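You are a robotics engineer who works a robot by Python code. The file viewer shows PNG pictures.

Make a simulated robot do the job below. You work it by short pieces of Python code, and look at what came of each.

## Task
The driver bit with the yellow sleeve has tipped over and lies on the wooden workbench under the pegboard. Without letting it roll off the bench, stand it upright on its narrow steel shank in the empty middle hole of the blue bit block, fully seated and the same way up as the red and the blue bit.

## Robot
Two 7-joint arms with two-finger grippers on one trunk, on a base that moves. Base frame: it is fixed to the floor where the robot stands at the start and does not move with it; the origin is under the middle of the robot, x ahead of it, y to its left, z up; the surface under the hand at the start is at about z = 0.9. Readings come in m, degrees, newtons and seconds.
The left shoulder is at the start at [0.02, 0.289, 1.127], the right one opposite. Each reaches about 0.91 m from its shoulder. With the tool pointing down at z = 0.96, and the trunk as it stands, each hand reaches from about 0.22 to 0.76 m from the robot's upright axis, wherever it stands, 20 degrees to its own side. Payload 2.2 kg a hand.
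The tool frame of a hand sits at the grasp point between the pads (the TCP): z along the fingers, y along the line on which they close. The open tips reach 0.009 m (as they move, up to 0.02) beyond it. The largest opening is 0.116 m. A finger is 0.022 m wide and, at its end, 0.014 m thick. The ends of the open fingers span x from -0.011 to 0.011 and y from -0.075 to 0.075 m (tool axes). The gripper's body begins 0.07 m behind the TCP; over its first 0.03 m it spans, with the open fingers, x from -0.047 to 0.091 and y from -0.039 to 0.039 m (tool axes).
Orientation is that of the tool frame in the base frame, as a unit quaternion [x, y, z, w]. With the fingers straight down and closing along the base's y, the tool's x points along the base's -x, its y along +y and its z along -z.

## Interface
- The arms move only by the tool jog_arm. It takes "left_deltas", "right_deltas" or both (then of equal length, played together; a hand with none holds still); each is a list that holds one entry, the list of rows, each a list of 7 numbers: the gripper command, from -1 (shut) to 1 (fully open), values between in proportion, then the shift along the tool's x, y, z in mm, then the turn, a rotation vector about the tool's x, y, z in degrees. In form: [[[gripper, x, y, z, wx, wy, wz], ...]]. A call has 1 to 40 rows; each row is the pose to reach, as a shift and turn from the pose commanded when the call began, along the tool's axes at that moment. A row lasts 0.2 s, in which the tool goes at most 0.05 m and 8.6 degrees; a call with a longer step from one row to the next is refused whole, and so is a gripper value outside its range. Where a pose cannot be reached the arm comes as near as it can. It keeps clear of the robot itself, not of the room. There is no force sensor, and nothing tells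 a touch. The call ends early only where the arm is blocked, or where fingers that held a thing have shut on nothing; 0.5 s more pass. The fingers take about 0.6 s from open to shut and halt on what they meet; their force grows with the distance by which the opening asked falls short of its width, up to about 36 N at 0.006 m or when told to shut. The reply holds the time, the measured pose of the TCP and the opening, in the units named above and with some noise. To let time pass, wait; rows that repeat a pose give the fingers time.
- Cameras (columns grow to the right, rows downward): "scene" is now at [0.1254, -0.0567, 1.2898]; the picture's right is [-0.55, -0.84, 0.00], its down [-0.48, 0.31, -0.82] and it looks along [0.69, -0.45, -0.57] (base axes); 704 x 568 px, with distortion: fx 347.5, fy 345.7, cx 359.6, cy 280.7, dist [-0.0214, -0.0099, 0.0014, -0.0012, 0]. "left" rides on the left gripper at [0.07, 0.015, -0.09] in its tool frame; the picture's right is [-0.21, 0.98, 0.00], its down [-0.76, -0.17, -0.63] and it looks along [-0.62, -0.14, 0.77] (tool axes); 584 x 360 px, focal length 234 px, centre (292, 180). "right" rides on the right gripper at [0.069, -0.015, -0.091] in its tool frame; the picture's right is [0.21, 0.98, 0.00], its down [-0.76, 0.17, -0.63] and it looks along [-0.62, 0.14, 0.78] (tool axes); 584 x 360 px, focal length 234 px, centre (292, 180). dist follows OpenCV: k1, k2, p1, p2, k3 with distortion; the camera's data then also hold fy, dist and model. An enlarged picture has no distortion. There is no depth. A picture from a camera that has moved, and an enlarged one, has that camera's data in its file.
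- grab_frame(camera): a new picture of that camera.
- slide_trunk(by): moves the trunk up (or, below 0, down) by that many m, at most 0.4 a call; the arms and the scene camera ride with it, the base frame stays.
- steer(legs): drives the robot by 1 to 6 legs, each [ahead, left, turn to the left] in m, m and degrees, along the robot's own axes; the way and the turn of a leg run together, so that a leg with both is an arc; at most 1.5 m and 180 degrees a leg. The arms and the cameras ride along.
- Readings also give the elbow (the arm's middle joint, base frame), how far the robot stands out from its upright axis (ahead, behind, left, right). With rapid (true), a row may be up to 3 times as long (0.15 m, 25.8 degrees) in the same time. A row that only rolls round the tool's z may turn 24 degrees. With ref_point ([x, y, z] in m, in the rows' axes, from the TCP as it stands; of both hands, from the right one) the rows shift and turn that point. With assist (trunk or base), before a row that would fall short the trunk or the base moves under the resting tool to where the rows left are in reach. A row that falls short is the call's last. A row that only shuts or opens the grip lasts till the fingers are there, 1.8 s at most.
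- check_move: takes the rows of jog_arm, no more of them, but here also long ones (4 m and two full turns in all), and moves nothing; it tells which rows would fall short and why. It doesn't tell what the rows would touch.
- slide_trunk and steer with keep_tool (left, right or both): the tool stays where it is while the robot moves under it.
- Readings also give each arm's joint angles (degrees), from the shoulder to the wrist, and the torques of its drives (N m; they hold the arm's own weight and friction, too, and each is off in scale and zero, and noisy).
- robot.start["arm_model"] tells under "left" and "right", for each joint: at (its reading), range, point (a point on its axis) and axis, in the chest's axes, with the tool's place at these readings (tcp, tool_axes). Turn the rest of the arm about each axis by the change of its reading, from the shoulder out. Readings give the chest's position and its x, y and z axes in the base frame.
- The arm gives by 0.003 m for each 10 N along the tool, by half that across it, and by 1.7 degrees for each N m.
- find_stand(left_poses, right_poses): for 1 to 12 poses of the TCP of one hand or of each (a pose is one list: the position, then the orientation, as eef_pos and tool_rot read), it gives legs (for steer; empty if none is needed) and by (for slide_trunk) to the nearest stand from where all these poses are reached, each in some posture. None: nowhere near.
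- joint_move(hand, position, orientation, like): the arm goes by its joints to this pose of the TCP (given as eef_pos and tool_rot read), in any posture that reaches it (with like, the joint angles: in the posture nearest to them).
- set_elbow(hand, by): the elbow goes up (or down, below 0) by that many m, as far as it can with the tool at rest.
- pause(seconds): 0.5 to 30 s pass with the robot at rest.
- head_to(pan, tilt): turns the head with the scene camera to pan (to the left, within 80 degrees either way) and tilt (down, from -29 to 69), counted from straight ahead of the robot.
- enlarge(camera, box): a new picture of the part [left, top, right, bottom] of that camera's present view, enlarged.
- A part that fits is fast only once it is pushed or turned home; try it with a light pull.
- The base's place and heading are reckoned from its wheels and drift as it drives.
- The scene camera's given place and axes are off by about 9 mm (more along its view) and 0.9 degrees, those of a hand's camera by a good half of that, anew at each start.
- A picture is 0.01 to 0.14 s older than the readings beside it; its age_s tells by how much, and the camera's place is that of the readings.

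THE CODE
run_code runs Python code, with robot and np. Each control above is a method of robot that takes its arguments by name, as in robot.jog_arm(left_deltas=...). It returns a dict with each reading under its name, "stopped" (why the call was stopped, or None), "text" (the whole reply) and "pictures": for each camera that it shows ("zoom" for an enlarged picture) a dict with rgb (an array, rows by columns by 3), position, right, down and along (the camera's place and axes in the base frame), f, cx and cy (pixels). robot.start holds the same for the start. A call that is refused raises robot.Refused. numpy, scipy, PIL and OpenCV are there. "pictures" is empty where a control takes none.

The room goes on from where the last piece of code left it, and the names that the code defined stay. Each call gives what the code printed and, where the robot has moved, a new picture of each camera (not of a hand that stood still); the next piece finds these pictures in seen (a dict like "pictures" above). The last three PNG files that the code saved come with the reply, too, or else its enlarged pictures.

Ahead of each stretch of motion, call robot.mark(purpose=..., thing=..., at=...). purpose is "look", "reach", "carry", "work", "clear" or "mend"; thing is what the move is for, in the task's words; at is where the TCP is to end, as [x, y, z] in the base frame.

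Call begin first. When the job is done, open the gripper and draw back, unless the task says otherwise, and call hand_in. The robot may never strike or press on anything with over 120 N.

Request:
begin()

```text
The code runs in /workdir/runs/start0.
t: 0.0
left_eef_pos: [0.4739, -0.0112, 1.1252]
left_tool_rot: [0.0, 1.0, -0.001, 0.0]
left_finger_gap: 0.1142
left_joint angles: [149.6, -10.6, 37.6, 79.6, -11.2, -70.2, 41.5]
left_joint torques: [21.73, 10.54, 0.94, -8.03, -0.36, -0.27, 0.23]
left_elbow: [0.2224, 0.2028, 1.4187]
right_eef_pos: [0.4065, -0.4308, 1.171]
right_tool_rot: [0.0, 1.0, 0.002, 0.0]
right_finger_gap: 0.1144
right_joint angles: [169.2, -3.4, -25.7, 103.9, 8.3, -67.8, -28.0]
right_joint torques: [12.44, -2.75, -0.9, -7.48, 0.04, 0.07, -0.12]
right_elbow: [0.1184, -0.278, 1.4835]
trunk travel left (down, up): [-0.271, 0.219]
robot x, y, heading: [0.0034, 0.0001, 0.1]
stands out: [0.528, 0.274, 0.353, 0.506]
chest position: [0.0037, -0.0022, 1.1258]
chest axes: [[1.0, 0.0, -0.0033], [0.0, 1.0, 0.002], [0.0033, -0.002, 1.0]]
head pan, tilt: [-33.2, 34.4]
at 0 s; pictures: scene, right, left
```

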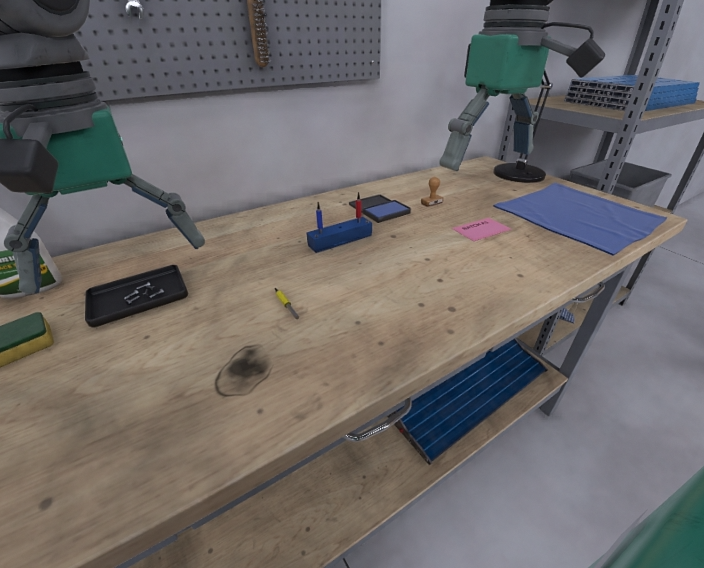

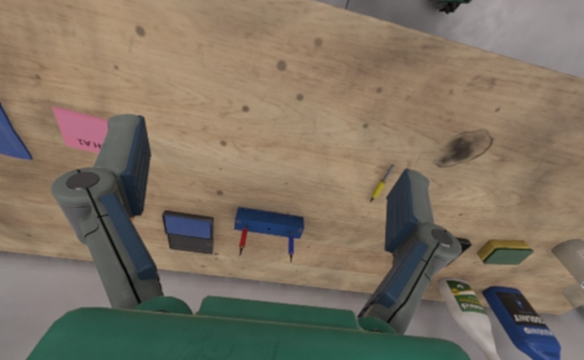

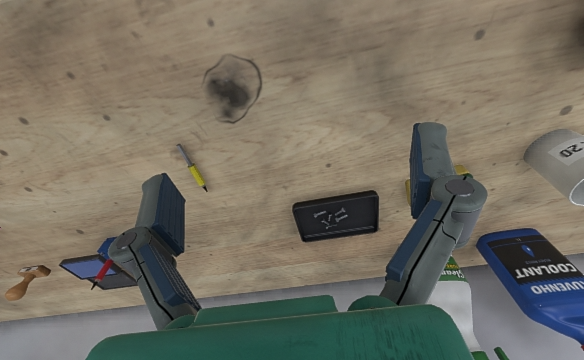

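```python
import numpy as np, cv2, json
from PIL import Image
print(robot.start.keys())
for k,v in robot.start['pictures'].items():
    print(k,{a:(b if a!='rgb' else b.shape) for a,b in v.items()})
print(robot.start['arm_model'])
z1=robot.enlarge(camera='scene',box=[245,265,335,335])
z2=robot.enlarge(camera='scene',box=[290,180,390,260])
z3=robot.enlarge(camera='right',box=[220,195,320,270])
for z in (z1,z2,z3):
    print(z['text']); print({a:(b if a!='rgb' else b.shape) for a,b in z['pictures']['zoom'].items()})
```

```text
dict_keys(['stopped', 'text', 't', 'left_eef_pos', 'left_tool_rot', 'left_finger_gap', 'left_joint angles', 'left_joint torques', 'left_elbow', 'right_eef_pos', 'right_tool_rot', 'right_finger_gap', 'right_joint angles', 'right_joint torques', 'right_elbow', 'trunk travel left (down, up)', 'robot x, y, heading', 'stands out', 'chest position', 'chest axes', 'head pan, tilt', 'pictures', 'arm_model'])
scene {'position': array([ 0.1254, -0.0567,  1.2898]), 'right': array([-5.471e-01, -8.371e-01,  2.000e-04]), 'down': array([-0.4754,  0.3105, -0.8232]), 'along': array([ 0.689 , -0.4504, -0.5678]), 'f': 347.5, 'cx': 359.6, 'cy': 280.7, 'fy': 345.7, 'dist': array([-0.0214, -0.0099,  0.0014, -0.0012,  0.    ]), 'model': 'radial', 'age_s': 0.033, 'rgb': (568, 704, 3)}
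right {'position': array([ 0.3379, -0.4451,  1.2619]), 'right': array([-0.2139,  0.9768,  0.0013]), 'down': array([0.7571, 0.1649, 0.632 ]), 'along': array([ 0.6172,  0.1361, -0.7749]), 'f': 233.8, 'cx': 292.0, 'cy': 180.0, 'age_s': 0.033, 'rgb': (360, 584, 3)}
left {'position': array([0.4047, 0.002 , 1.2163]), 'right': array([2.141e-01, 9.768e-01, 4.000e-04]), 'down': array([ 0.7569, -0.1661,  0.6322]), 'along': array([ 0.6176, -0.135 , -0.7749]), 'f': 233.8, 'cx': 292.0, 'cy': 180.0, 'age_s': 0.035, 'rgb': (360, 584, 3)}
{'left': {'at': [149.61, -10.63, 37.62, 79.56, -11.24, -70.17, 41.46], 'range': [[-66.0, 170.0], [-23.0, 147.0], [-147.0, 147.0], [2.0, 144.0], [-164.0, 164.0], [-115.0, 115.0], [-172.0, 172.0]], 'point': [[0.0162, 0.2178, 0.0007], [0.0162, 0.2908, 0.0005], [0.0702, 0.2708, 0.0933], [0.2158, 0.2055, 0.2944], [0.3035, 0.1361, 0.2876], [0.4651, -0.0064, 0.2117], [0.4654, -0.0066, 0.1567]], 'axis': [[0.0, -1.0, 0.002], [-0.8643, 0.001, 0.503], [-0.4943, 0.1828, -0.8498], [0.601, 0.7782, -0.1822], [-0.7072, 0.624, 0.3324], [-0.6621, -0.7494, -0.0017], [-0.0066, 0.0036, 1.0]], 'slides': [False, False, False, False, False, False, False], 'tcp': [0.4664, -0.0072, 0.004], 'tool_axes': [[-1.0, 0.0001, -0.0066], [0.0001, 1.0, -0.0036], [0.0066, -0.0036, -1.0]]}, 'right': {'at': [169.21, -3.38, -25.72, 103.93, 8.3, -67.8, -27.98], 'range': [[-66.0, 170.0], [-23.0, 147.0], [-147.0, 147.0], [2.0, 144.0], [-164.0, 164.0], [-115.0, 115.0], [-172.0, 172.0]], 'point': [[0.0162, -0.2134, 0.0015], [0.0162, -0.2864, 0.0017], [0.0363, -0.2797, 0.1088], [0.1109, -0.2778, 0.3544], [0.2113, -0.326, 0.3431], [0.3986, -0.4255, 0.2582], [0.399, -0.4256, 0.2032]], 'axis': [[0.0, -1.0, 0.002], [0.9829, -0.0004, -0.184], [0.1836, 0.0609, 0.9811], [0.4168, 0.8991, -0.1338], [0.8198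, -0.4355, -0.3719], [-0.4692, -0.8831, -0.0002], [0.0058, -0.0029, -1.0]], 'slides': [False, False, False, False, False, False, False], 'tcp': [0.3999, -0.4261, 0.0506], 'tool_axes': [[-1.0, 0.0, -0.0058], [0.0001, 1.0, -0.0029], [0.0058, -0.0029, -1.0]]}}
7.80 times; it has an f, cx and cy of its own
{'position': array([ 0.1254, -0.0567,  1.2898]), 'right': array([-5.471e-01, -8.371e-01,  2.000e-04]), 'down': array([-0.4754,  0.3105, -0.8232]), 'along': array([ 0.689 , -0.4504, -0.5678]), 'f': 2712.2, 'cx': 895.7, 'cy': 133.3, 'age_s': 0.033, 'rgb': (570, 704, 3)}
7.02 times; it has an f, cx and cy of its own
{'position': array([ 0.1254, -0.0567,  1.2898]), 'right': array([-5.471e-01, -8.371e-01,  2.000e-04]), 'down': array([-0.4754,  0.3105, -0.8232]), 'along': array([ 0.689 , -0.4504, -0.5678]), 'f': 2439.0, 'cx': 489.3, 'cy': 714.5, 'age_s': 0.033, 'rgb': (570, 704, 3)}
4.80 times; it has an f, cx and cy of its own
{'position': array([ 0.3379, -0.4451,  1.2619]), 'right': array([-0.2139,  0.9768,  0.0013]), 'down': array([0.7571, 0.1649, 0.632 ]), 'along': array([ 0.6172,  0.1361, -0.7749]), 'f': 1122.3, 'cx': 397.6, 'cy': -72.0, 'age_s': 0.033, 'rgb': (360, 584, 3)}
at 0 s; pictures: 002_zoom.png, 003_zoom.png, 004_zoom.png
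```

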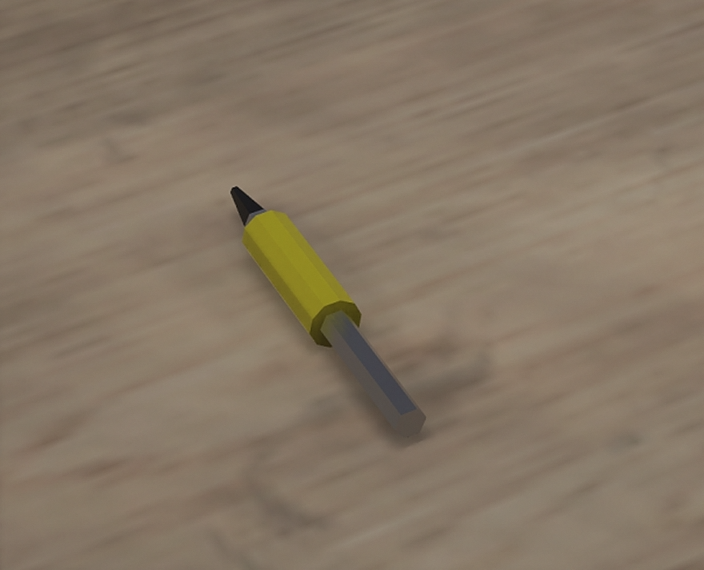

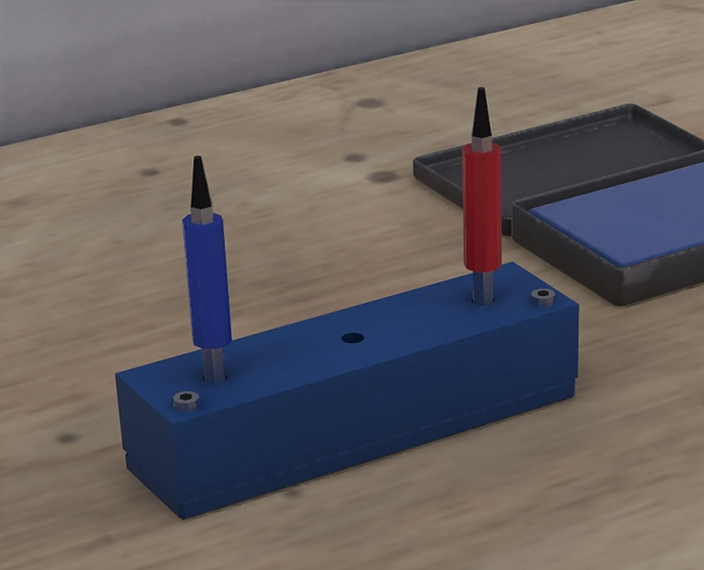

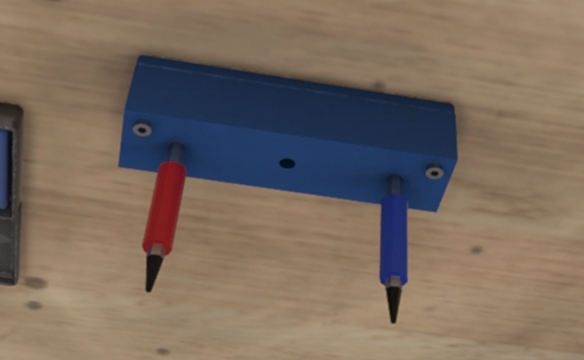

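```python
z4=robot.enlarge(camera='right',box=[340,155,420,210])
z5=robot.enlarge(camera='left',box=[150,138,240,198])
z6=robot.enlarge(camera='left',box=[50,220,170,300])
Z=[z['pictures']['zoom'] for z in (z1,z2,z3,z4,z5,z6)]
for z in Z[3:]: print({a:(b if a!='rgb' else b.shape) for a,b in z.items()})
```

```text
{'position': array([ 0.3379, -0.4451,  1.2619]), 'right': array([-0.2139,  0.9768,  0.0013]), 'down': array([0.7571, 0.1649, 0.632 ]), 'along': array([ 0.6172,  0.1361, -0.7749]), 'f': 1530.3, 'cx': -284.0, 'cy': 163.6, 'age_s': 0.033, 'rgb': (360, 584, 3)}
{'position': array([0.4047, 0.002 , 1.2163]), 'right': array([2.141e-01, 9.768e-01, 4.000e-04]), 'down': array([ 0.7569, -0.1661,  0.6322]), 'along': array([ 0.6176, -0.135 , -0.7749]), 'f': 1402.8, 'cx': 874.0, 'cy': 252.0, 'age_s': 0.035, 'rgb': (360, 584, 3)}
{'position': array([0.4047, 0.002 , 1.2163]), 'right': array([2.141e-01, 9.768e-01, 4.000e-04]), 'down': array([ 0.7569, -0.1661,  0.6322]), 'along': array([ 0.6176, -0.135 , -0.7749]), 'f': 1052.1, 'cx': 1111.0, 'cy': -180.0, 'age_s': 0.035, 'rgb': (360, 584, 3)}
at 0 s; pictures: 005_zoom.png, 006_zoom.png, 007_zoom.png
```

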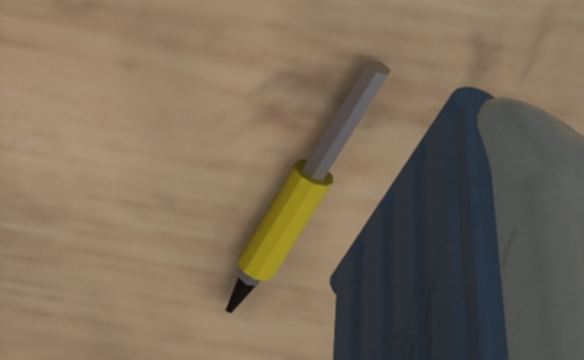

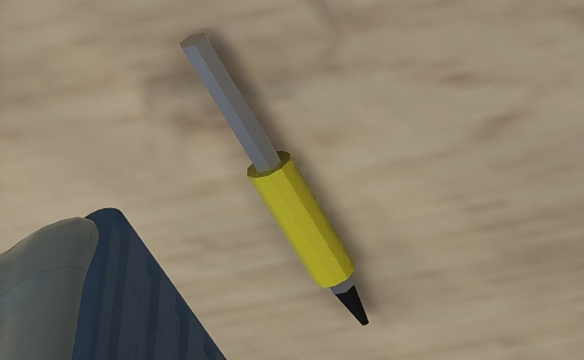

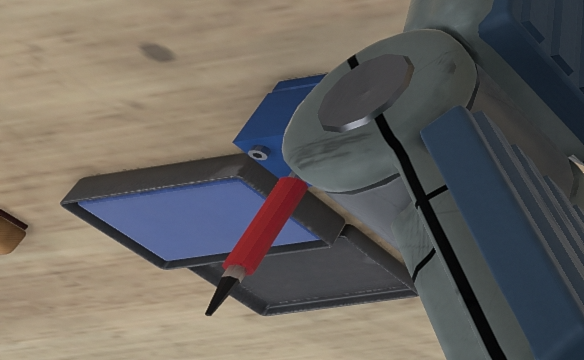

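```python
def ray(c,uv):
    u,v=uv
    if 'dist' in c:
        K=np.array([[c['f'],0,c['cx']],[0,c['fy'],c['cy']],[0,0,1]])
        x,y=cv2.undistortPoints(np.array([[[u,v]]],float),K,np.array(c['dist']))[0,0]
    else:
        x=(u-c['cx'])/c['f']; y=(v-c['cy'])/c['f']
    d=c['along']+x*c['right']+y*c['down']
    return np.array(c['position']),d/np.linalg.norm(d)
def tri(obs):
    A=np.zeros((3,3));b=np.zeros(3);rs=[ray(*o) for o in obs]
    for p,d in rs:
        M=np.eye(3)-np.outer(d,d);A+=M;b+=M@p
    X=np.linalg.solve(A,b)
    return X,[round(1000*np.linalg.norm(np.cross(X-p,d)),1) for p,d in rs]
def onz(c,uv,z):
    p,d=ray(c,uv);return p+d*(z-p[2])/d[2]
def proj(c,X):
    v=np.array(X)-c['position'];z=v@c['along']
    return np.array([c['cx']+c['f']*(v@c['right'])/z,c['cy']+c['f']*(v@c['down'])/z])
np.set_printoptions(precision=4,suppress=True)
pts={
'ytip':[(Z[0],(234,189)),(Z[3],(229,310)),(Z[4],(366,323))],
'yend':[(Z[0],(411,423)),(Z[3],(378,67)),(Z[4],(193,40))],
'ysl':[(Z[0],(336,324)),(Z[3],(314,173)),(Z[4],(269,165))],
'rtip':[(Z[1],(481,88)),(Z[2],(149,290)),(Z[5],(209,314))],
'btip':[(Z[1],(197,157)),(Z[2],(393,321))],
'hole':[(Z[1],(352.5,338)),(Z[2],(287,163))],
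'rscrew':[(Z[1],(543,293)),(Z[2],(142,129)),(Z[5],(258,154))],
'bscrew':[(Z[1],(186,397)),(Z[2],(434,173))],
'rhole':[(Z[1],(483,301)),(Z[2],(177,147))],
'bhole':[(Z[1],(215,378)),(Z[2],(395,180))],
'c_near_l_top':[(Z[1],(174,424)),(Z[2],(457,160))],
'c_near_r_top':[(Z[1],(578,304)),(Z[2],(126,109))],
'c_far_l_top':[(Z[1],(116,374)),(Z[2],(437,211))],
'c_far_r_top':[(Z[1],(514,262)),(Z[2],(119,166))],
'c_near_l_bot':[(Z[1],(183,518)),(Z[2],(452,103))],
'c_near_r_bot':[(Z[1],(574,396)),(Z[2],(141,56))],
}
P={}
for k,o in pts.items():
    P[k],e=tri(o);print(k,P[k],e, tri(o[1:])[0] if len(o)>2 else '')
```

```text
ytip [ 0.6453 -0.2077  0.9102] [np.float64(5.4), np.float64(2.3), np.float64(4.1)] [ 0.6464 -0.2058  0.9056]
yend [ 0.546  -0.2075  0.9104] [np.float64(4.5), np.float64(2.0), np.float64(3.6)] [ 0.5464 -0.2057  0.9065]
ysl [ 0.5858 -0.2076  0.9104] [np.float64(4.7), np.float64(1.9), np.float64(3.7)] [ 0.5865 -0.2057  0.9064]
rtip [ 0.747  -0.4578  1.0104] [np.float64(7.2), np.float64(4.8), np.float64(3.6)] [ 0.7489 -0.4573  1.0056]
btip [ 0.7395 -0.3582  1.0151] [np.float64(4.3), np.float64(4.3)] 
hole [ 0.7362 -0.4069  0.9458] [np.float64(4.2), np.float64(4.2)] 
rscrew [ 0.7333 -0.4732  0.9417] [np.float64(7.2), np.float64(4.9), np.float64(4.0)] [ 0.7354 -0.4732  0.9361]
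bscrew [ 0.7264 -0.3426  0.9476] [np.float64(3.8), np.float64(3.8)] 
rhole [ 0.7345 -0.4554  0.9469] [np.float64(4.3), np.float64(4.3)] 
bhole [ 0.7374 -0.3579  0.9453] [np.float64(3.6), np.float64(3.6)] 
c_near_l_top [ 0.7184 -0.334   0.9448] [np.float64(3.5), np.float64(3.5)] 
c_near_r_top [ 0.713  -0.4783  0.9483] [np.float64(4.5), np.float64(4.5)] 
c_far_l_top [ 0.7567 -0.3338  0.9447] [np.float64(4.0), np.float64(4.0)] 
c_far_r_top [ 0.7517 -0.4791  0.9481] [np.float64(4.6), np.float64(4.6)] 
c_near_l_bot [ 0.7185 -0.3348  0.9118] [np.float64(3.8), np.float64(3.8)] 
c_near_r_bot [ 0.7138 -0.4778  0.9156] [np.float64(3.9), np.float64(3.9)]
at 0 s; pictures: none, as the robot has not moved
```

```python
from scipy.spatial.transform import Rotation as Rot, Slerp
S0=robot.start
sc=S0['pictures']['scene']
for uv in [(200,505),(352,420),(560,293),(686,221)]: print(onz(sc,uv,0.9))
def Rdown(pitch,yaw=0):
    # pitch: tool z leans ahead (+) / back (-) from straight down
    return Rot.from_euler('z',yaw,degrees=True)*Rot.from_euler('y',-pitch,degrees=True)*Rot.from_quat([0,1,0,0])
print(Rdown(-25).as_matrix())
cmd={'p':np.array(S0['right_eef_pos']),'R':Rot.from_quat(S0['right_tool_rot'])}
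def row(g,p,R):
    return [float(g)]+list(map(float,cmd['R'].inv().apply(np.array(p)-cmd['p'])*1000))+list(map(float,(cmd['R'].inv()*R).as_rotvec(degrees=True)))
for a in (20,25,30):
    R=Rdown(-a);pg=np.array([0.614,-0.206,0.924])
    rows=[row(0,pg+[0,0,0.06],R),row(0,pg,R),row(0,pg+[-0.01,0,0.1],R),row(0,[0.72,-0.407,1.03],Rdown(90-a,10)),row(0,[0.72,-0.407,0.975],Rdown(90-a,10))]
    print(a,robot.check_move(right_deltas=[rows])['text'])
a1=robot.enlarge(camera='scene',box=[420,10,630,180])
a2=robot.enlarge(camera='scene',box=[0,100,240,300])
a3=robot.enlarge(camera='right',box=[330,160,510,290])
```

```text
[ 0.3471 -0.0063  0.9   ]
[ 0.3458 -0.1896  0.9   ]
[ 0.3561 -0.6623  0.9   ]
[ 0.3507 -1.2842  0.9   ]
[[-0.9063  0.     -0.4226]
 [ 0.      1.      0.    ]
 [ 0.4226  0.     -0.9063]]
20 every row is in reach
25 every row is in reach
30 every row is in reach
at 0 s; pictures: scene, 011_zoom.png, 012_zoom.png, 013_zoom.png
```

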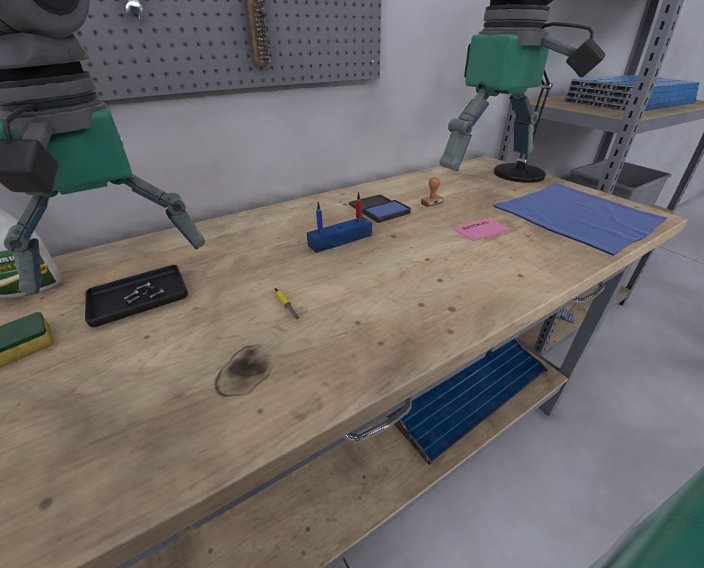

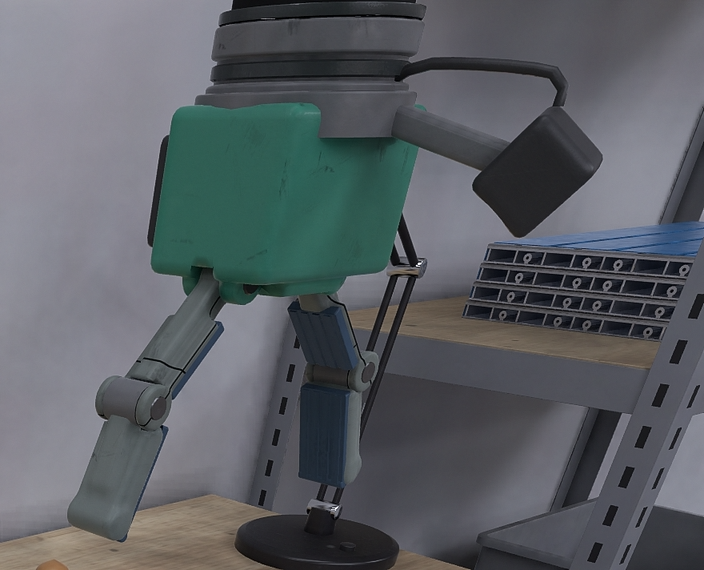

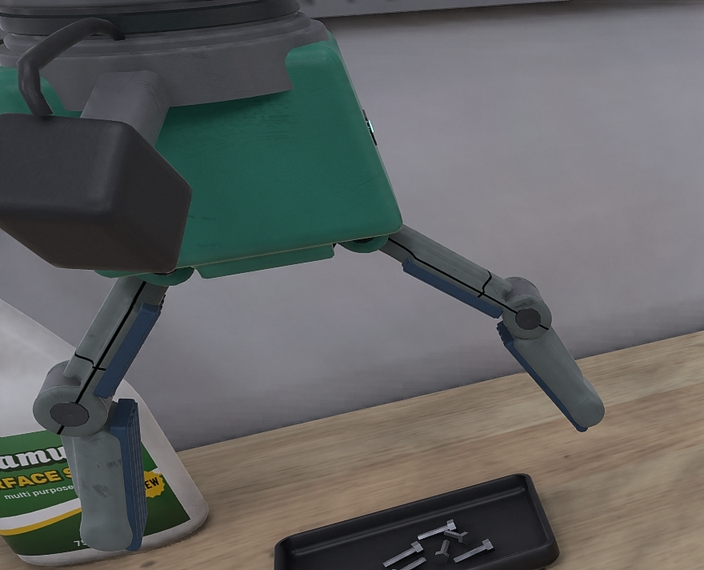

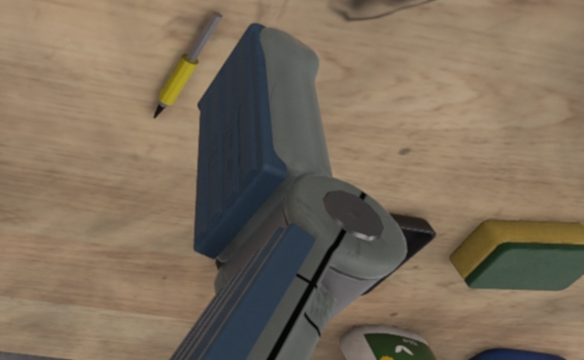

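```python
import time
def mosaic(cam,s=3,box=None):
    base=robot.grab_frame(camera=cam)['pictures'][cam]
    H,W=base['rgb'].shape[:2]
    if box is None: box=[0,0,W,H]
    tw,th=W/s,H/s
    nx=int(np.ceil((box[2]-box[0]-4)/(tw-4)));ny=int(np.ceil((box[3]-box[1]-4)/(th-4)))
    f=base['f']*s;cx=(base['cx']-box[0])*s;cy=(base['cy']-box[1])*s
    OW,OH=int((box[2]-box[0])*s),int((box[3]-box[1])*s)
    acc=np.zeros((OH,OW,3),np.float32);wt=np.zeros((OH,OW),np.float32);poss=[]
    for x0 in np.linspace(box[0],max(box[0],box[2]-tw),nx):
        for y0 in np.linspace(box[1],max(box[1],box[3]-th),ny):
            z=robot.enlarge(camera=cam,box=[int(round(x0)),int(round(y0)),min(W,int(round(x0+tw))),min(H,int(round(y0+th)))])['pictures']['zoom']
            k=f/z['f'];M=np.array([[k,0,cx-k*z['cx']],[0,k,cy-k*z['cy']]])
            acc+=cv2.warpAffine(z['rgb'].astype(np.float32),M,(OW,OH));wt+=cv2.warpAffine(np.ones(z['rgb'].shape[:2],np.float32),M,(OW,OH))
            poss.append(z['position'])
    out={k:base[k] for k in ('position','right','down','along')}
    out.update(f=f,cx=cx,cy=cy,rgb=(acc/np.maximum(wt,1e-3)[...,None]).clip(0,255).astype(np.uint8))
    return out
t0=time.time()
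M0=mosaic('right',3,[0,0,584,290]);print(time.time()-t0)
MS=mosaic('scene',3,[60,160,560,440])
Image.fromarray(M0['rgb']).save('m0.png')
from scipy.optimize import least_squares
am=S0['arm_model']['right']
def fk(q):
    R=Rot.identity();t=np.zeros(3);pts=[]
    for i in range(7):
        p=R.apply(am['point'][i])+t;a=R.apply(am['axis'][i]);pts.append(p)
        r=Rot.from_rotvec(a/np.linalg.norm(a)*np.radians(q[i]-am['at'][i]))
        R=r*R;t=r.apply(t-p)+p
    C=np.array(S0['chest axes']).T;c=np.array(S0['chest position'])
    return C@(R.apply(am['tcp'])+t)+c,Rot.from_matrix(C@R.as_matrix()@np.array(am['tool_axes']).T),[C@p+c for p in pts]
def ik(p,R,q0):
    lo,hi=np.array(am['range']).T
    def f(q):
        pp,RR,_=fk(q);return np.r_[(pp-p)*1000,(RR*R.inv()).as_rotvec(degrees=True)*3,(q-q0)*0.02]
    r=least_squares(f,np.clip(q0,lo+.1,hi-.1),bounds=(lo,hi));return r.x,np.abs(r.fun[:6]).max()
for a in (25,30):
    q=np.array(am['at']);R=Rdown(-a)
    for p,RR in [(pg+[0,0,0.06],R),(pg,R),([0.72,-0.407,1.03],Rdown(90-a,10)),([0.72,-0.407,0.975],Rdown(90-a,10))]:
        q,e=ik(np.array(p),RR,q);print(a,q.round(0),round(e,2),fk(q)[2][3])
```

```text
5.449318885803223
25 [ 110.  -11.  -15.   34.   19. -102.    1.] 0.05 [ 0.3678 -0.2246  1.2181]
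25 [105. -12. -15.  35.  19. -97.   1.] 0.0 [ 0.3738 -0.2235  1.1899]
25 [132.  36.  15.  91. -22.  14. -22.] 0.03 [ 0.2608 -0.4964  1.3064]
25 [125.  37.  18.  90. -25.  18. -22.] 0.0 [ 0.2779 -0.5023  1.2724]
30 [ 100.   -8.   -8.   15.   12. -115.    6.] 0.79 [ 0.3809 -0.2437  1.1603]
30 [  93.   -7.   -8.   11.   12. -112.    6.] 0.17 [ 0.3825 -0.2456  1.1158]
30 [ 96.  19.   8.   2.  27. -72. -44.] 68.66 [ 0.3662 -0.4049  1.1347]
30 [ 90.  20.  11.   2.  30. -68. -50.] 70.43 [ 0.3639 -0.4084  1.0991]
at 0 s; pictures: m0.png
```

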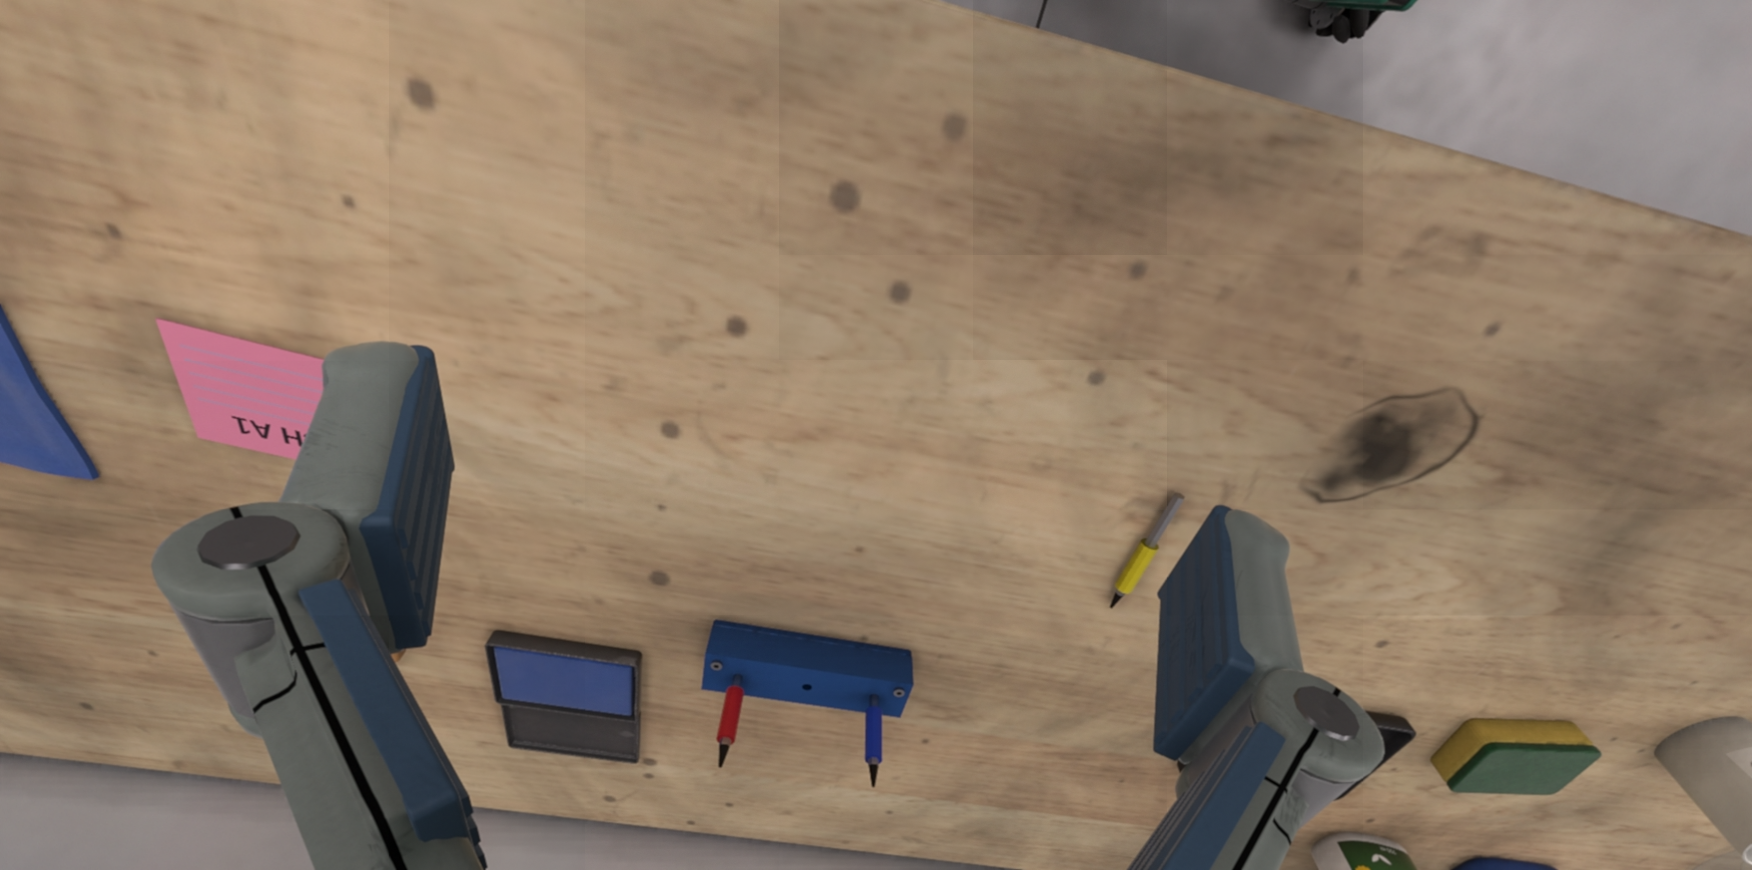

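```python
A1=a1['pictures']['zoom']
for uv in [(521,236),(603,158),(553,106),(472,183)]:
    p,d=ray(A1,uv);p=cmd['R'].inv().apply(p-cmd['p']);d=cmd['R'].inv().apply(d)
    print(uv,[p+d*(y-p[1])/d[1] for y in (0.0,-0.015,-0.03)])
def g_of(gap): return gap/0.116*2-1
cmd['g']=1.0
def play(poses):
    rows=[row(*x) for x in poses]
    r=robot.jog_arm(right_deltas=[rows])
    cmd['g'],cmd['p'],cmd['R']=poses[-1][0],np.array(poses[-1][1],float),poses[-1][2]
    Rm=Rot.from_quat(r['right_tool_rot'])
    print('stopped',r['stopped'],'t',r['t'],'pos',r['right_eef_pos'],'err mm',(np.array(r['right_eef_pos'])-cmd['p'])*1000,'rot err',(Rm*cmd['R'].inv()).as_rotvec(degrees=True),'gap',r['right_finger_gap'])
    print('q',r['right_joint angles'],'tau',r['right_joint torques'],'chest',r.get('chest position'))
    return r
def ease(s): return s*s*(3-2*s)
def line(p,R,g,n):
    sl=Slerp([0,1],Rot.concatenate([cmd['R'],R]));out=[]
    for i in range(1,n+1):
        s=ease(i/n);out.append((cmd['g']+(g-cmd['g'])*s,cmd['p']+(np.array(p)-cmd['p'])*s,sl(s)))
    return out
ML=mosaic('left',3,[0,0,400,260])
Rg=Rdown(-25);ppre=np.array([0.618,-0.207,0.962])
robot.mark(purpose='reach',thing='driver bit with the yellow sleeve',at=list(ppre))
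r1=play(line(ppre,Rg,g_of(0.032),14))
```

```text
(521, 236) [array([ 0.0866,  0.    , -0.0971]), array([ 0.0788, -0.015 , -0.0963]), array([ 0.071 , -0.03  , -0.0955])]
(603, 158) [array([ 0.102 ,  0.    , -0.1163]), array([ 0.0948, -0.015 , -0.1163]), array([ 0.0877, -0.03  , -0.1162])]
(553, 106) [array([ 0.0839,  0.    , -0.1283]), array([ 0.076 , -0.015 , -0.1287]), array([ 0.0681, -0.03  , -0.1292])]
(472, 183) [array([ 0.067 ,  0.    , -0.1098]), array([ 0.0584, -0.015 , -0.1095]), array([ 0.0499, -0.03  , -0.1092])]
stopped None t 4.1 pos [0.618, -0.2067, 0.9638] err mm [0.  0.3 1.8] rot err [-0.0623  0.07    0.2486] gap 0.0311
q [109.3, -10.8, -11.6, 35.7, 15.8, -99.2, 2.0] tau [27.17, 0.82, -0.78, -7.42, 0.03, -0.51, -0.11] chest [0.0062, -0.0004, 1.1261]
at 4 s; pictures: scene, right, 042_zoom.png, 043_zoom.png, 044_zoom.png
```

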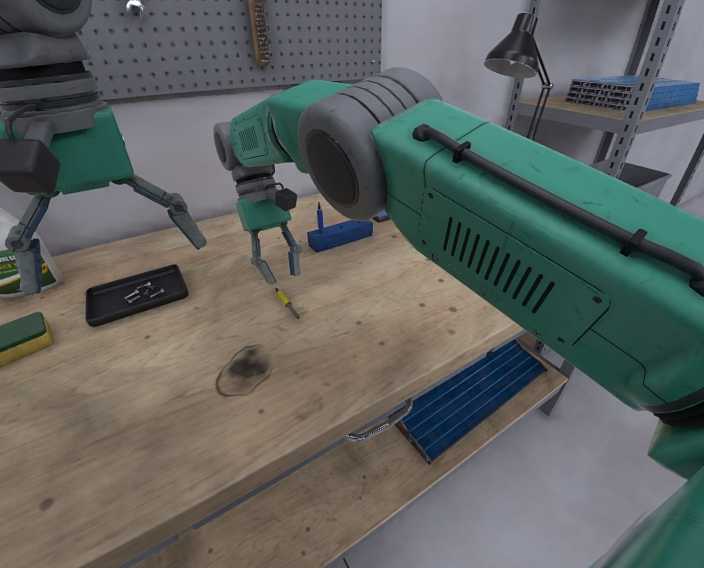

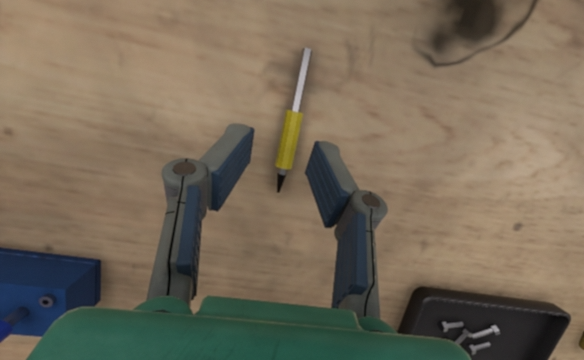

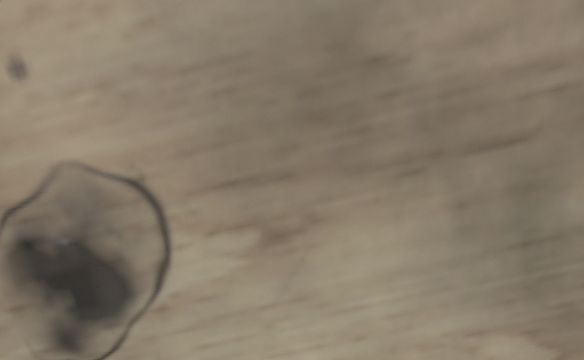

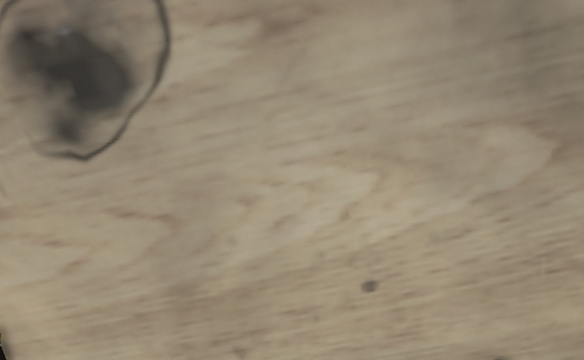

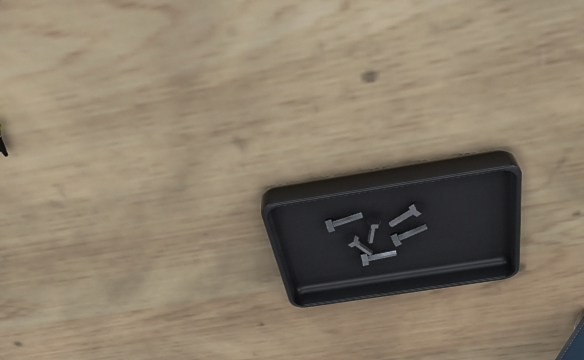

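```python
print(r1['text'])
M1=mosaic('right',3,[0,0,584,340])
b1=robot.enlarge(camera='scene',box=[225,220,345,325])['pictures']['zoom']
lf=robot.grab_frame(camera='left');print(lf['text'],lf.keys())
print(proj(lf['pictures']['left'],ppre))
b2=robot.enlarge(camera='left',box=[100,135,260,245])['pictures']['zoom']
Image.fromarray(M1['rgb']).save('m1.png');Image.fromarray(b1['rgb']).save('b1.png');Image.fromarray(b2['rgb']).save('b2.png')
for z in (M1,b1,b2): print({a:(b if a!='rgb' else b.shape) for a,b in z.items()})
```

```text
t: 4.1
left_eef_pos: [0.4735, -0.0112, 1.1248]
left_tool_rot: [0.0, 1.0, 0.0, -0.001]
left_finger_gap: 0.1142
left_joint angles: [149.9, -10.8, 37.7, 79.8, -11.2, -70.2, 41.7]
left_joint torques: [21.97, 12.15, -0.04, -7.73, -0.39, -0.23, 0.21]
left_elbow: [0.2178, 0.2046, 1.4229]
right_eef_pos: [0.618, -0.2067, 0.9638]
right_tool_rot: [-0.002, 0.976, -0.001, -0.217]
right_finger_gap: 0.0311
right_joint angles: [109.3, -10.8, -11.6, 35.7, 15.8, -99.2, 2.0]
right_joint torques: [27.17, 0.82, -0.78, -7.42, 0.03, -0.51, -0.11]
right_elbow: [0.3659, -0.2261, 1.2166]
right joints allow a turn about the tool's z of: [180.0, -180.0]
trunk travel left (down, up): [-0.271, 0.219]
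robot x, y, heading: [0.0034, 0.0001, 0.1]
stands out: [0.758, 0.274, 0.355, 0.357]
chest position: [0.0062, -0.0004, 1.1261]
chest axes: [[1.0, 0.0, -0.0048], [0.0, 1.0, 0.0009], [0.0048, -0.0009, 1.0]]
head pan, tilt: [-33.2, 34.4]
taken dict_keys(['stopped', 'text', 'taken', 'pictures'])
[188.0401 203.8466]
{'position': array([ 0.5926, -0.2214,  1.074 ]), 'right': array([-0.1972,  0.9763,  0.0899]), 'down': array([0.9526, 0.1692, 0.2529]), 'along': array([ 0.2317,  0.1355, -0.9633]), 'f': 701.4000000000001, 'cx': 876.0, 'cy': 540.0, 'rgb': (1020, 1752, 3)}
{'position': array([ 0.1274, -0.0554,  1.2897]), 'right': array([-0.5471, -0.8371,  0.0018]), 'down': array([-0.4766,  0.3096, -0.8228]), 'along': array([ 0.6882, -0.451 , -0.5683]), 'f': 1870.1, 'cx': 754.3, 'cy': 329.9, 'age_s': 0.038, 'rgb': (570, 704, 3)}
{'position': array([0.4044, 0.0019, 1.2159]), 'right': array([0.214 , 0.9768, 0.0011]), 'down': array([ 0.7576, -0.1667,  0.6312]), 'along': array([ 0.6168, -0.1342, -0.7757]), 'f': 765.2, 'cx': 658.5, 'cy': 147.3, 'age_s': 0.039, 'rgb': (360, 584, 3)}
at 4 s; pictures: m1.png, b1.png, b2.png
```

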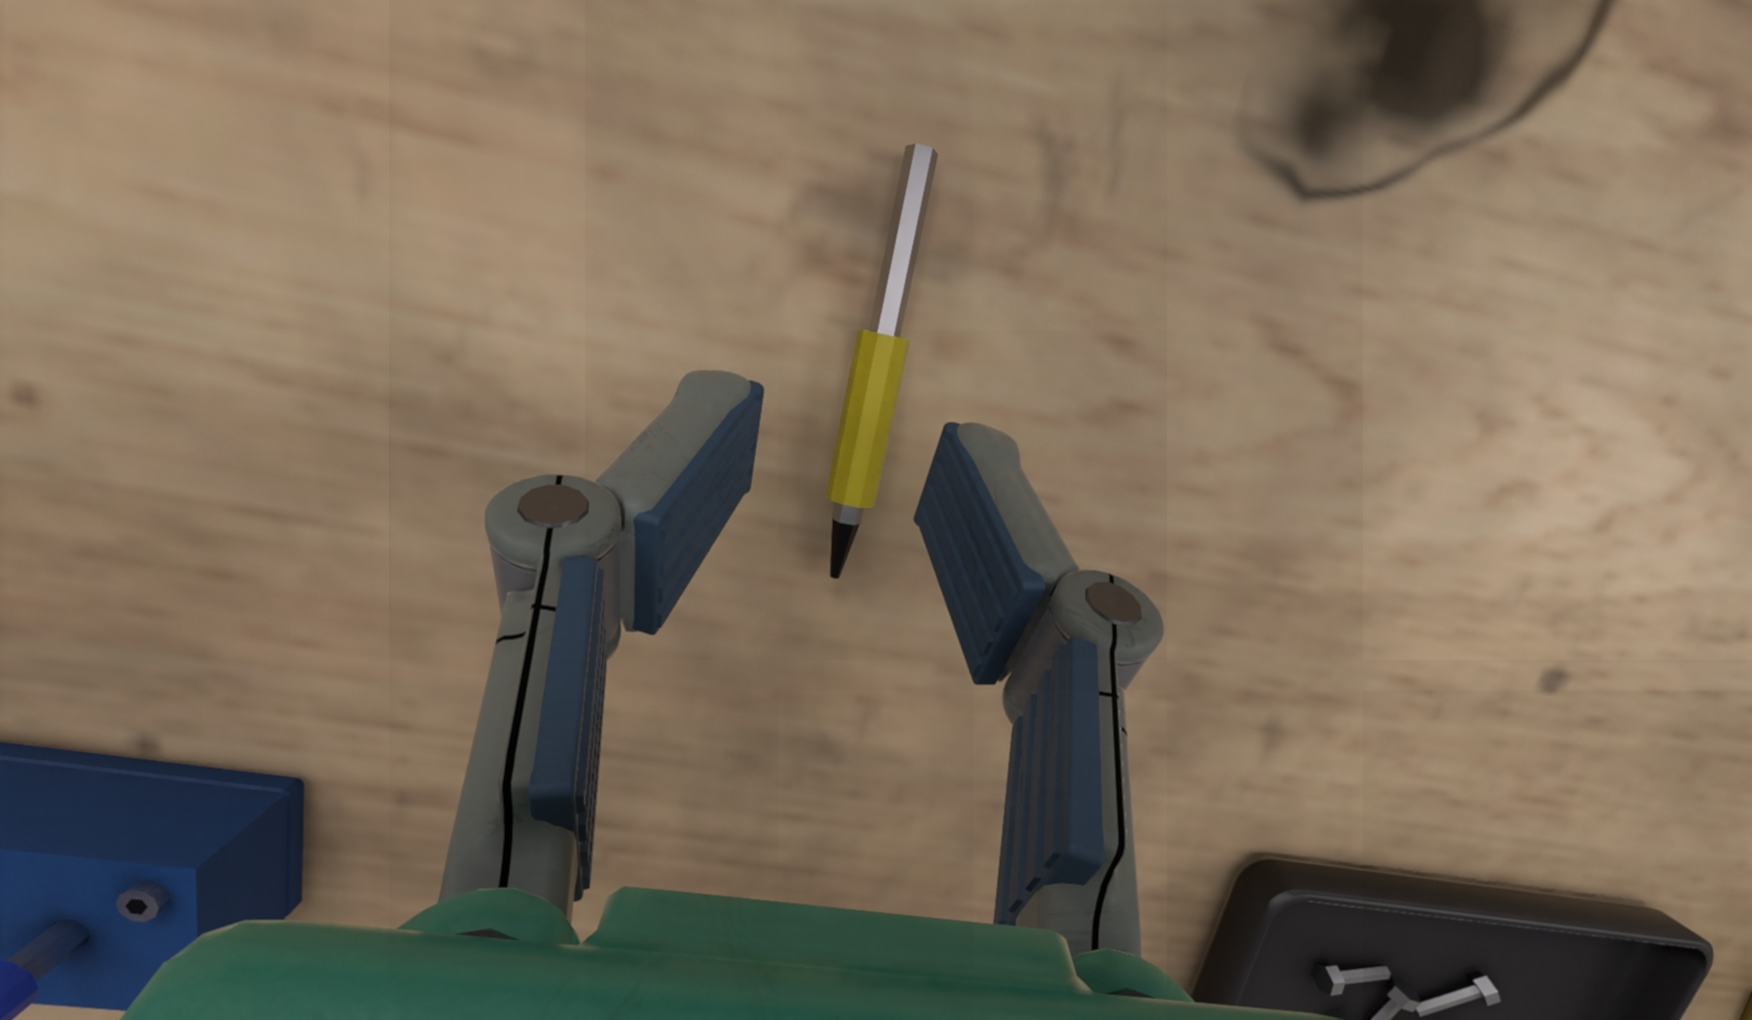

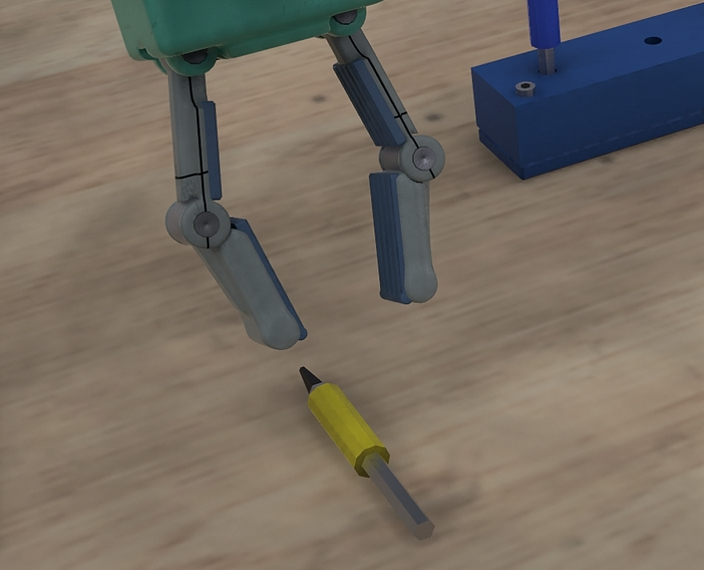

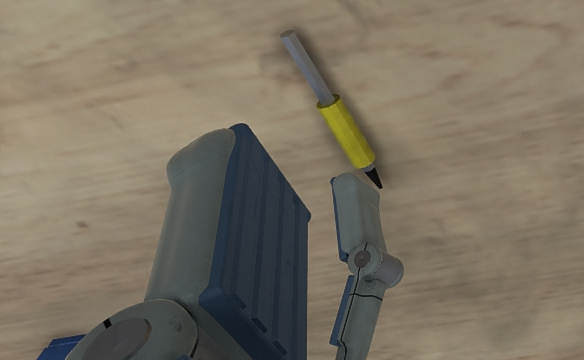

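```python
def projv(c,X):
    v=np.asarray(X)-c['position'];z=v@c['along']
    return np.stack([c['cx']+c['f']*(v@c['right'])/z,c['cy']+c['f']*(v@c['down'])/z],-1)
RES=0.0007;XS=np.arange(0.35,0.92,RES);YS=np.arange(-0.75,0.15,RES)
def ortho(c,z=0.9):
    G=np.stack([*np.meshgrid(XS,YS,indexing='ij'),np.full((len(XS),len(YS)),z)],-1)
    uv=projv(c,G).astype(np.float32);front=((G-c['position'])@c['along'])>0.02
    im=cv2.remap(cv2.GaussianBlur(c['rgb'],(0,0),0.8),uv[...,0],uv[...,1],cv2.INTER_LINEAR).astype(np.float32)
    H,W=c['rgb'].shape[:2]
    ok=front&(uv[...,0]>3)&(uv[...,0]<W-4)&(uv[...,1]>3)&(uv[...,1]<H-4)&(im[...,0]>im[...,1]*1.04)&(im[...,1]>im[...,2]*1.04)&(im[...,2]>0.5*im[...,1])
    g=np.log(im.mean(-1)+5);g=cv2.GaussianBlur(g,(0,0),1.5)-cv2.GaussianBlur(g,(0,0),7)
    return g,cv2.erode(ok.astype(np.uint8),np.ones((13,13),np.uint8))>0
def match(ca,cb,h=26,s=30,thr=0.75):
    (ga,oa),(gb,ob)=ortho(ca),ortho(cb);out=[]
    for i in range(h+s,len(XS)-h-s,30):
        for j in range(h+s,len(YS)-h-s,30):
            if oa[i-h:i+h+1,j-h:j+h+1].mean()<0.98 or not ob[i,j]: continue
            m=cv2.matchTemplate(gb[i-h-s:i+h+s+1,j-h-s:j+h+s+1],ga[i-h:i+h+1,j-h:j+h+1],cv2.TM_CCOEFF_NORMED)
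            a,b=np.unravel_index(m.argmax(),m.shape)
            if m[a,b]<thr or a in(0,2*s) or b in(0,2*s): continue
            if ob[i+a-s-h:i+a-s+h+1,j+b-s-h:j+b-s+h+1].mean()<0.98: continue
            da=(m[a-1,b]-m[a+1,b])/(2*(m[a-1,b]-2*m[a,b]+m[a+1,b]));db=(m[a,b-1]-m[a,b+1])/(2*(m[a,b-1]-2*m[a,b]+m[a,b+1]))
            Xa=np.array([XS[i],YS[j],0.9]);Xb=Xa+RES*np.array([a+da-s,b+db-s,0])
            out.append(np.r_[projv(ca,Xa),projv(cb,Xb)])
    return np.array(out)
V={'r0':M0,'r1':M1,'s0':MS,'l0':ML}
MT={}
for a,b in [('r0','r1'),('r0','s0'),('r1','s0'),('r1','l0'),('r0','l0'),('l0','s0')]:
    MT[a,b]=match(V[a],V[b]);print(a,b,len(MT[a,b]))
c1=robot.enlarge(camera='right',box=[230,115,328,175])['pictures']['zoom']
c2=robot.enlarge(camera='scene',box=[245,245,305,295])['pictures']['zoom']
print(c1['f'],c1['cx'],c1['cy'],c2['f'],c2['cx'],c2['cy'])
```

```text
r0 r1 64
r0 s0 467
r1 s0 87
r1 l0 69
r0 l0 340
l0 s0 400
1393.3 369.5 388.6 3925.8 1308.8 406.9
at 4 s; pictures: 063_zoom.png, 064_zoom.png
```

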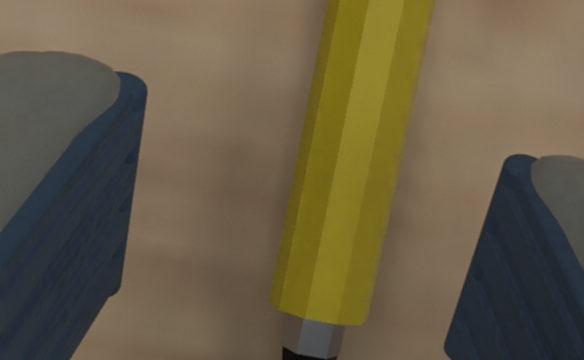

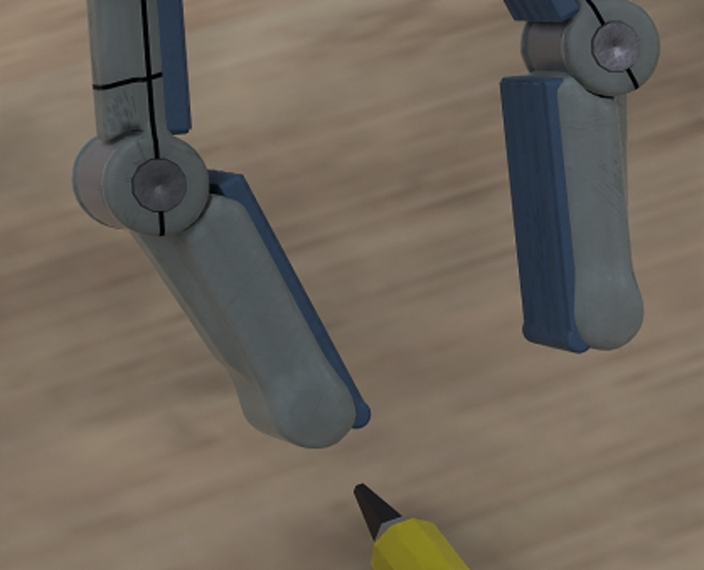

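```python
def corr(c,x):
    B=np.array([c['right'],c['down'],c['along']]).T
    U,_,Vt=np.linalg.svd(B);B=U@Vt
    B2=B@Rot.from_rotvec(x[3:6],degrees=True).as_matrix()
    o=dict(c);o.update(position=np.array(c['position'])+B@x[:3]/1000,right=B2[:,0],down=B2[:,1],along=B2[:,2]);return o
def onzv(c,uv,pl):
    d=c['along']+((uv[:,0]-c['cx'])/c['f'])[:,None]*c['right']+((uv[:,1]-c['cy'])/c['f'])[:,None]*c['down']
    return c['position']+d*((pl-c['position'][2])/d[:,2])[:,None]
def trir(obs):
    A=np.zeros((3,3));b=np.zeros(3);rs=[ray(*o) for o in obs]
    for p,d in rs:
        M=np.eye(3)-np.outer(d,d);A+=M;b+=M@p
    X=np.linalg.solve(A,b);return X,np.concatenate([np.cross(X-p,d) for p,d in rs])*1000
MP={
'ytip':[('s0',Z[0],(234,189)),('r0',Z[3],(229,310)),('l0',Z[4],(366,323)),('r1',M1,(835,576)),('s1',c2,(359,487))],
'yend':[('s0',Z[0],(411,423)),('r0',Z[3],(378,67)),('l0',Z[4],(193,40)),('r1',M1,(921,152)),('s1',b1,(424,530))],
'ysl':[('s0',Z[0],(336,324)),('r0',Z[3],(314,173)),('l0',Z[4],(269,165)),('r1',M1,(884,335))],
'rtip':[('s0',Z[1],(481,88)),('r0',Z[2],(149,290)),('l0',Z[5],(209,314))],
'btip':[('s0',Z[1],(197,157)),('r0',Z[2],(393,321))],
'hole':[('s0',Z[1],(352.5,338)),('r0',Z[2],(287,163))],
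'rscrew':[('s0',Z[1],(543,293)),('r0',Z[2],(142,129)),('l0',Z[5],(258,154))],
'bscrew':[('s0',Z[1],(186,397)),('r0',Z[2],(434,173)),('r1',M1,(137,906)),('s1',b1,(525,86))],
'cnl':[('s0',Z[1],(174,424)),('r0',Z[2],(457,160)),('r1',M1,(196,869))],
'cnr':[('s0',Z[1],(578,304)),('r0',Z[2],(126,109))],
'kn-':[('r1',M1,(553,506)),('s1',c2,(616,46))],
'kn+':[('r1',M1,(1113,603)),('s1',c2,(159,185)),('l1',b2,(362,259))],
'lip-':[('r1',c1,(130,89)),('s1',c2,(578,339))],
'lip+':[('r1',c1,(520,170)),('s1',c2,(358,415))],
'kn0-':[('r0',M0,(249,541)),('s0',A1,(368,372))],
'kn0+':[('r0',M0,(1326,712)),('s0',A1,(158,409))],
}
T0=(np.array(S0['right_eef_pos']),Rot.from_quat(S0['right_tool_rot']));T1=(np.array(r1['right_eef_pos']),Rot.from_quat(r1['right_tool_rot']))
def intool(T,X): return T[1].inv().apply(X-T[0])
views=['r0','r1','s0','s1','l0','l1']
def vx(x,v): return x[6*'rsl'.index(v[0]):][:6]+x[19+6*views.index(v):][:6]
def resid(x,show=False):
    pl=0.9+x[18]/1000;out=[]
    for (a,b),m in MT.items():
        e=(onzv(corr(V[a],vx(x,a)),m[:,:2],pl)-onzv(corr(V[b],vx(x,b)),m[:,2:],pl))[:,:2]*1000
        if show: print(a,b,np.median(np.abs(e),0))
        e=e.ravel()/0.3;out.append(np.sign(e)*np.sqrt(np.log1p(e*e)))
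    Q={}
    for k,o in MP.items():
        Q[k],e=trir([(corr(c,vx(x,v)),uv) for v,c,uv in o]);out.append(e/0.3)
        if show: print(k,Q[k],np.abs(e).max().round(2),intool(T0 if '0' in k else T1,Q[k]) if k[-1] in '+-' else '')
    for k,T in (('kn',T1),('lip',T1),('kn0',T0)):
        a,b=intool(T,Q[k+'-']),intool(T,Q[k+'+']);out.append(np.array([a[0]-b[0],a[1]+b[1],a[2]-b[2]])*1000/0.6)
        if k=='lip': out.append(np.array([(a[0]+b[0])/2-0.0105])*1000/0.6)
    out.append(x[:18]/np.array([3,3,4,.4,.4,.4,5,5,8,.7,.7,.7,3,3,4,.4,.4,.4]))
    out.append(x[19:]/np.tile([.3,.3,.3,.08,.08,.08],len(views)))
    return np.concatenate(out) if not show else Q
sol=least_squares(resid,np.zeros(19+6*len(views)));X=sol.x
print(X[:18].reshape(3,6),X[18]);print(X[19:].reshape(-1,6));Q=resid(X,True)
print(np.sqrt(np.diag(np.linalg.inv(sol.jac.T@sol.jac)))[:19])
```

```text
[[ 5.1764  0.5269  1.1025 -0.0548  0.074  -0.5312]
 [-0.4523  4.7523 -4.7677 -0.6495 -0.4836  0.0707]
 [ 2.8575 -2.6033 -4.1576 -0.1184  0.4296  0.4274]] -1.1222751810402138
[[-0.0964 -0.1809  0.1904 -0.0036  0.0175 -0.0108]
 [ 0.1481  0.1862 -0.1842  0.0014 -0.0145 -0.0105]
 [ 0.063  -0.0026  0.0134 -0.0061  0.0071 -0.0006]
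 [-0.0646  0.0196 -0.0201 -0.0023 -0.0134  0.0015]
 [ 0.0252  0.0108 -0.03   -0.0204  0.0148  0.0114]
 [ 0.0033 -0.0368  0.0066  0.0156  0.0023  0.0057]]
r0 r1 [0.0824 0.1461]
r0 s0 [0.0941 0.1388]
r1 s0 [0.0919 0.1393]
r1 l0 [0.0636 0.1332]
r0 l0 [0.0677 0.1271]
l0 s0 [0.0896 0.1262]
ytip [ 0.6444 -0.2002  0.9052] 0.28 
yend [ 0.545  -0.2005  0.9046] 0.36 
ysl [ 0.5847 -0.2004  0.905 ] 0.49 
rtip [ 0.7447 -0.4499  1.0067] 0.47 
btip [ 0.7441 -0.3502  1.0068] 0.01 
hole [ 0.7441 -0.4001  0.9341] 0.24 
rscrew [ 0.7326 -0.4661  0.9367] 0.34 
bscrew [ 0.7327 -0.3343  0.9368] 0.35 
cnl [ 0.7248 -0.3256  0.9338] 0.58 
cnr [ 0.7231 -0.474   0.9348] 0.13 
kn- [ 0.6159 -0.2427  0.989 ] 0.04 [ 0.0127 -0.0361 -0.0219]
kn+ [ 0.6156 -0.171   0.9889] 0.03 [ 0.0127  0.0357 -0.0218]
lip- [ 0.5999 -0.2244  0.9511] 0.27 [ 0.0111 -0.0177  0.0193]
lip+ [ 0.6    -0.1893  0.9504] 0.07 [0.0105 0.0175 0.0197]
kn0- [ 0.3947 -0.4911  1.2074] 0.12 [ 0.0118 -0.0601 -0.0366]
kn0+ [ 0.3947 -0.3705  1.2073] 0.19 [ 0.0118  0.0605 -0.0361]
[0.3085 1.1566 1.3321 0.0585 0.0685 0.0916 0.9568 1.3651 1.3558 0.0601
 0.0912 0.0855 0.7878 1.5046 1.096  0.0685 0.085  0.0997 1.2866]
at 4 s; pictures: none, as the robot has not moved
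```

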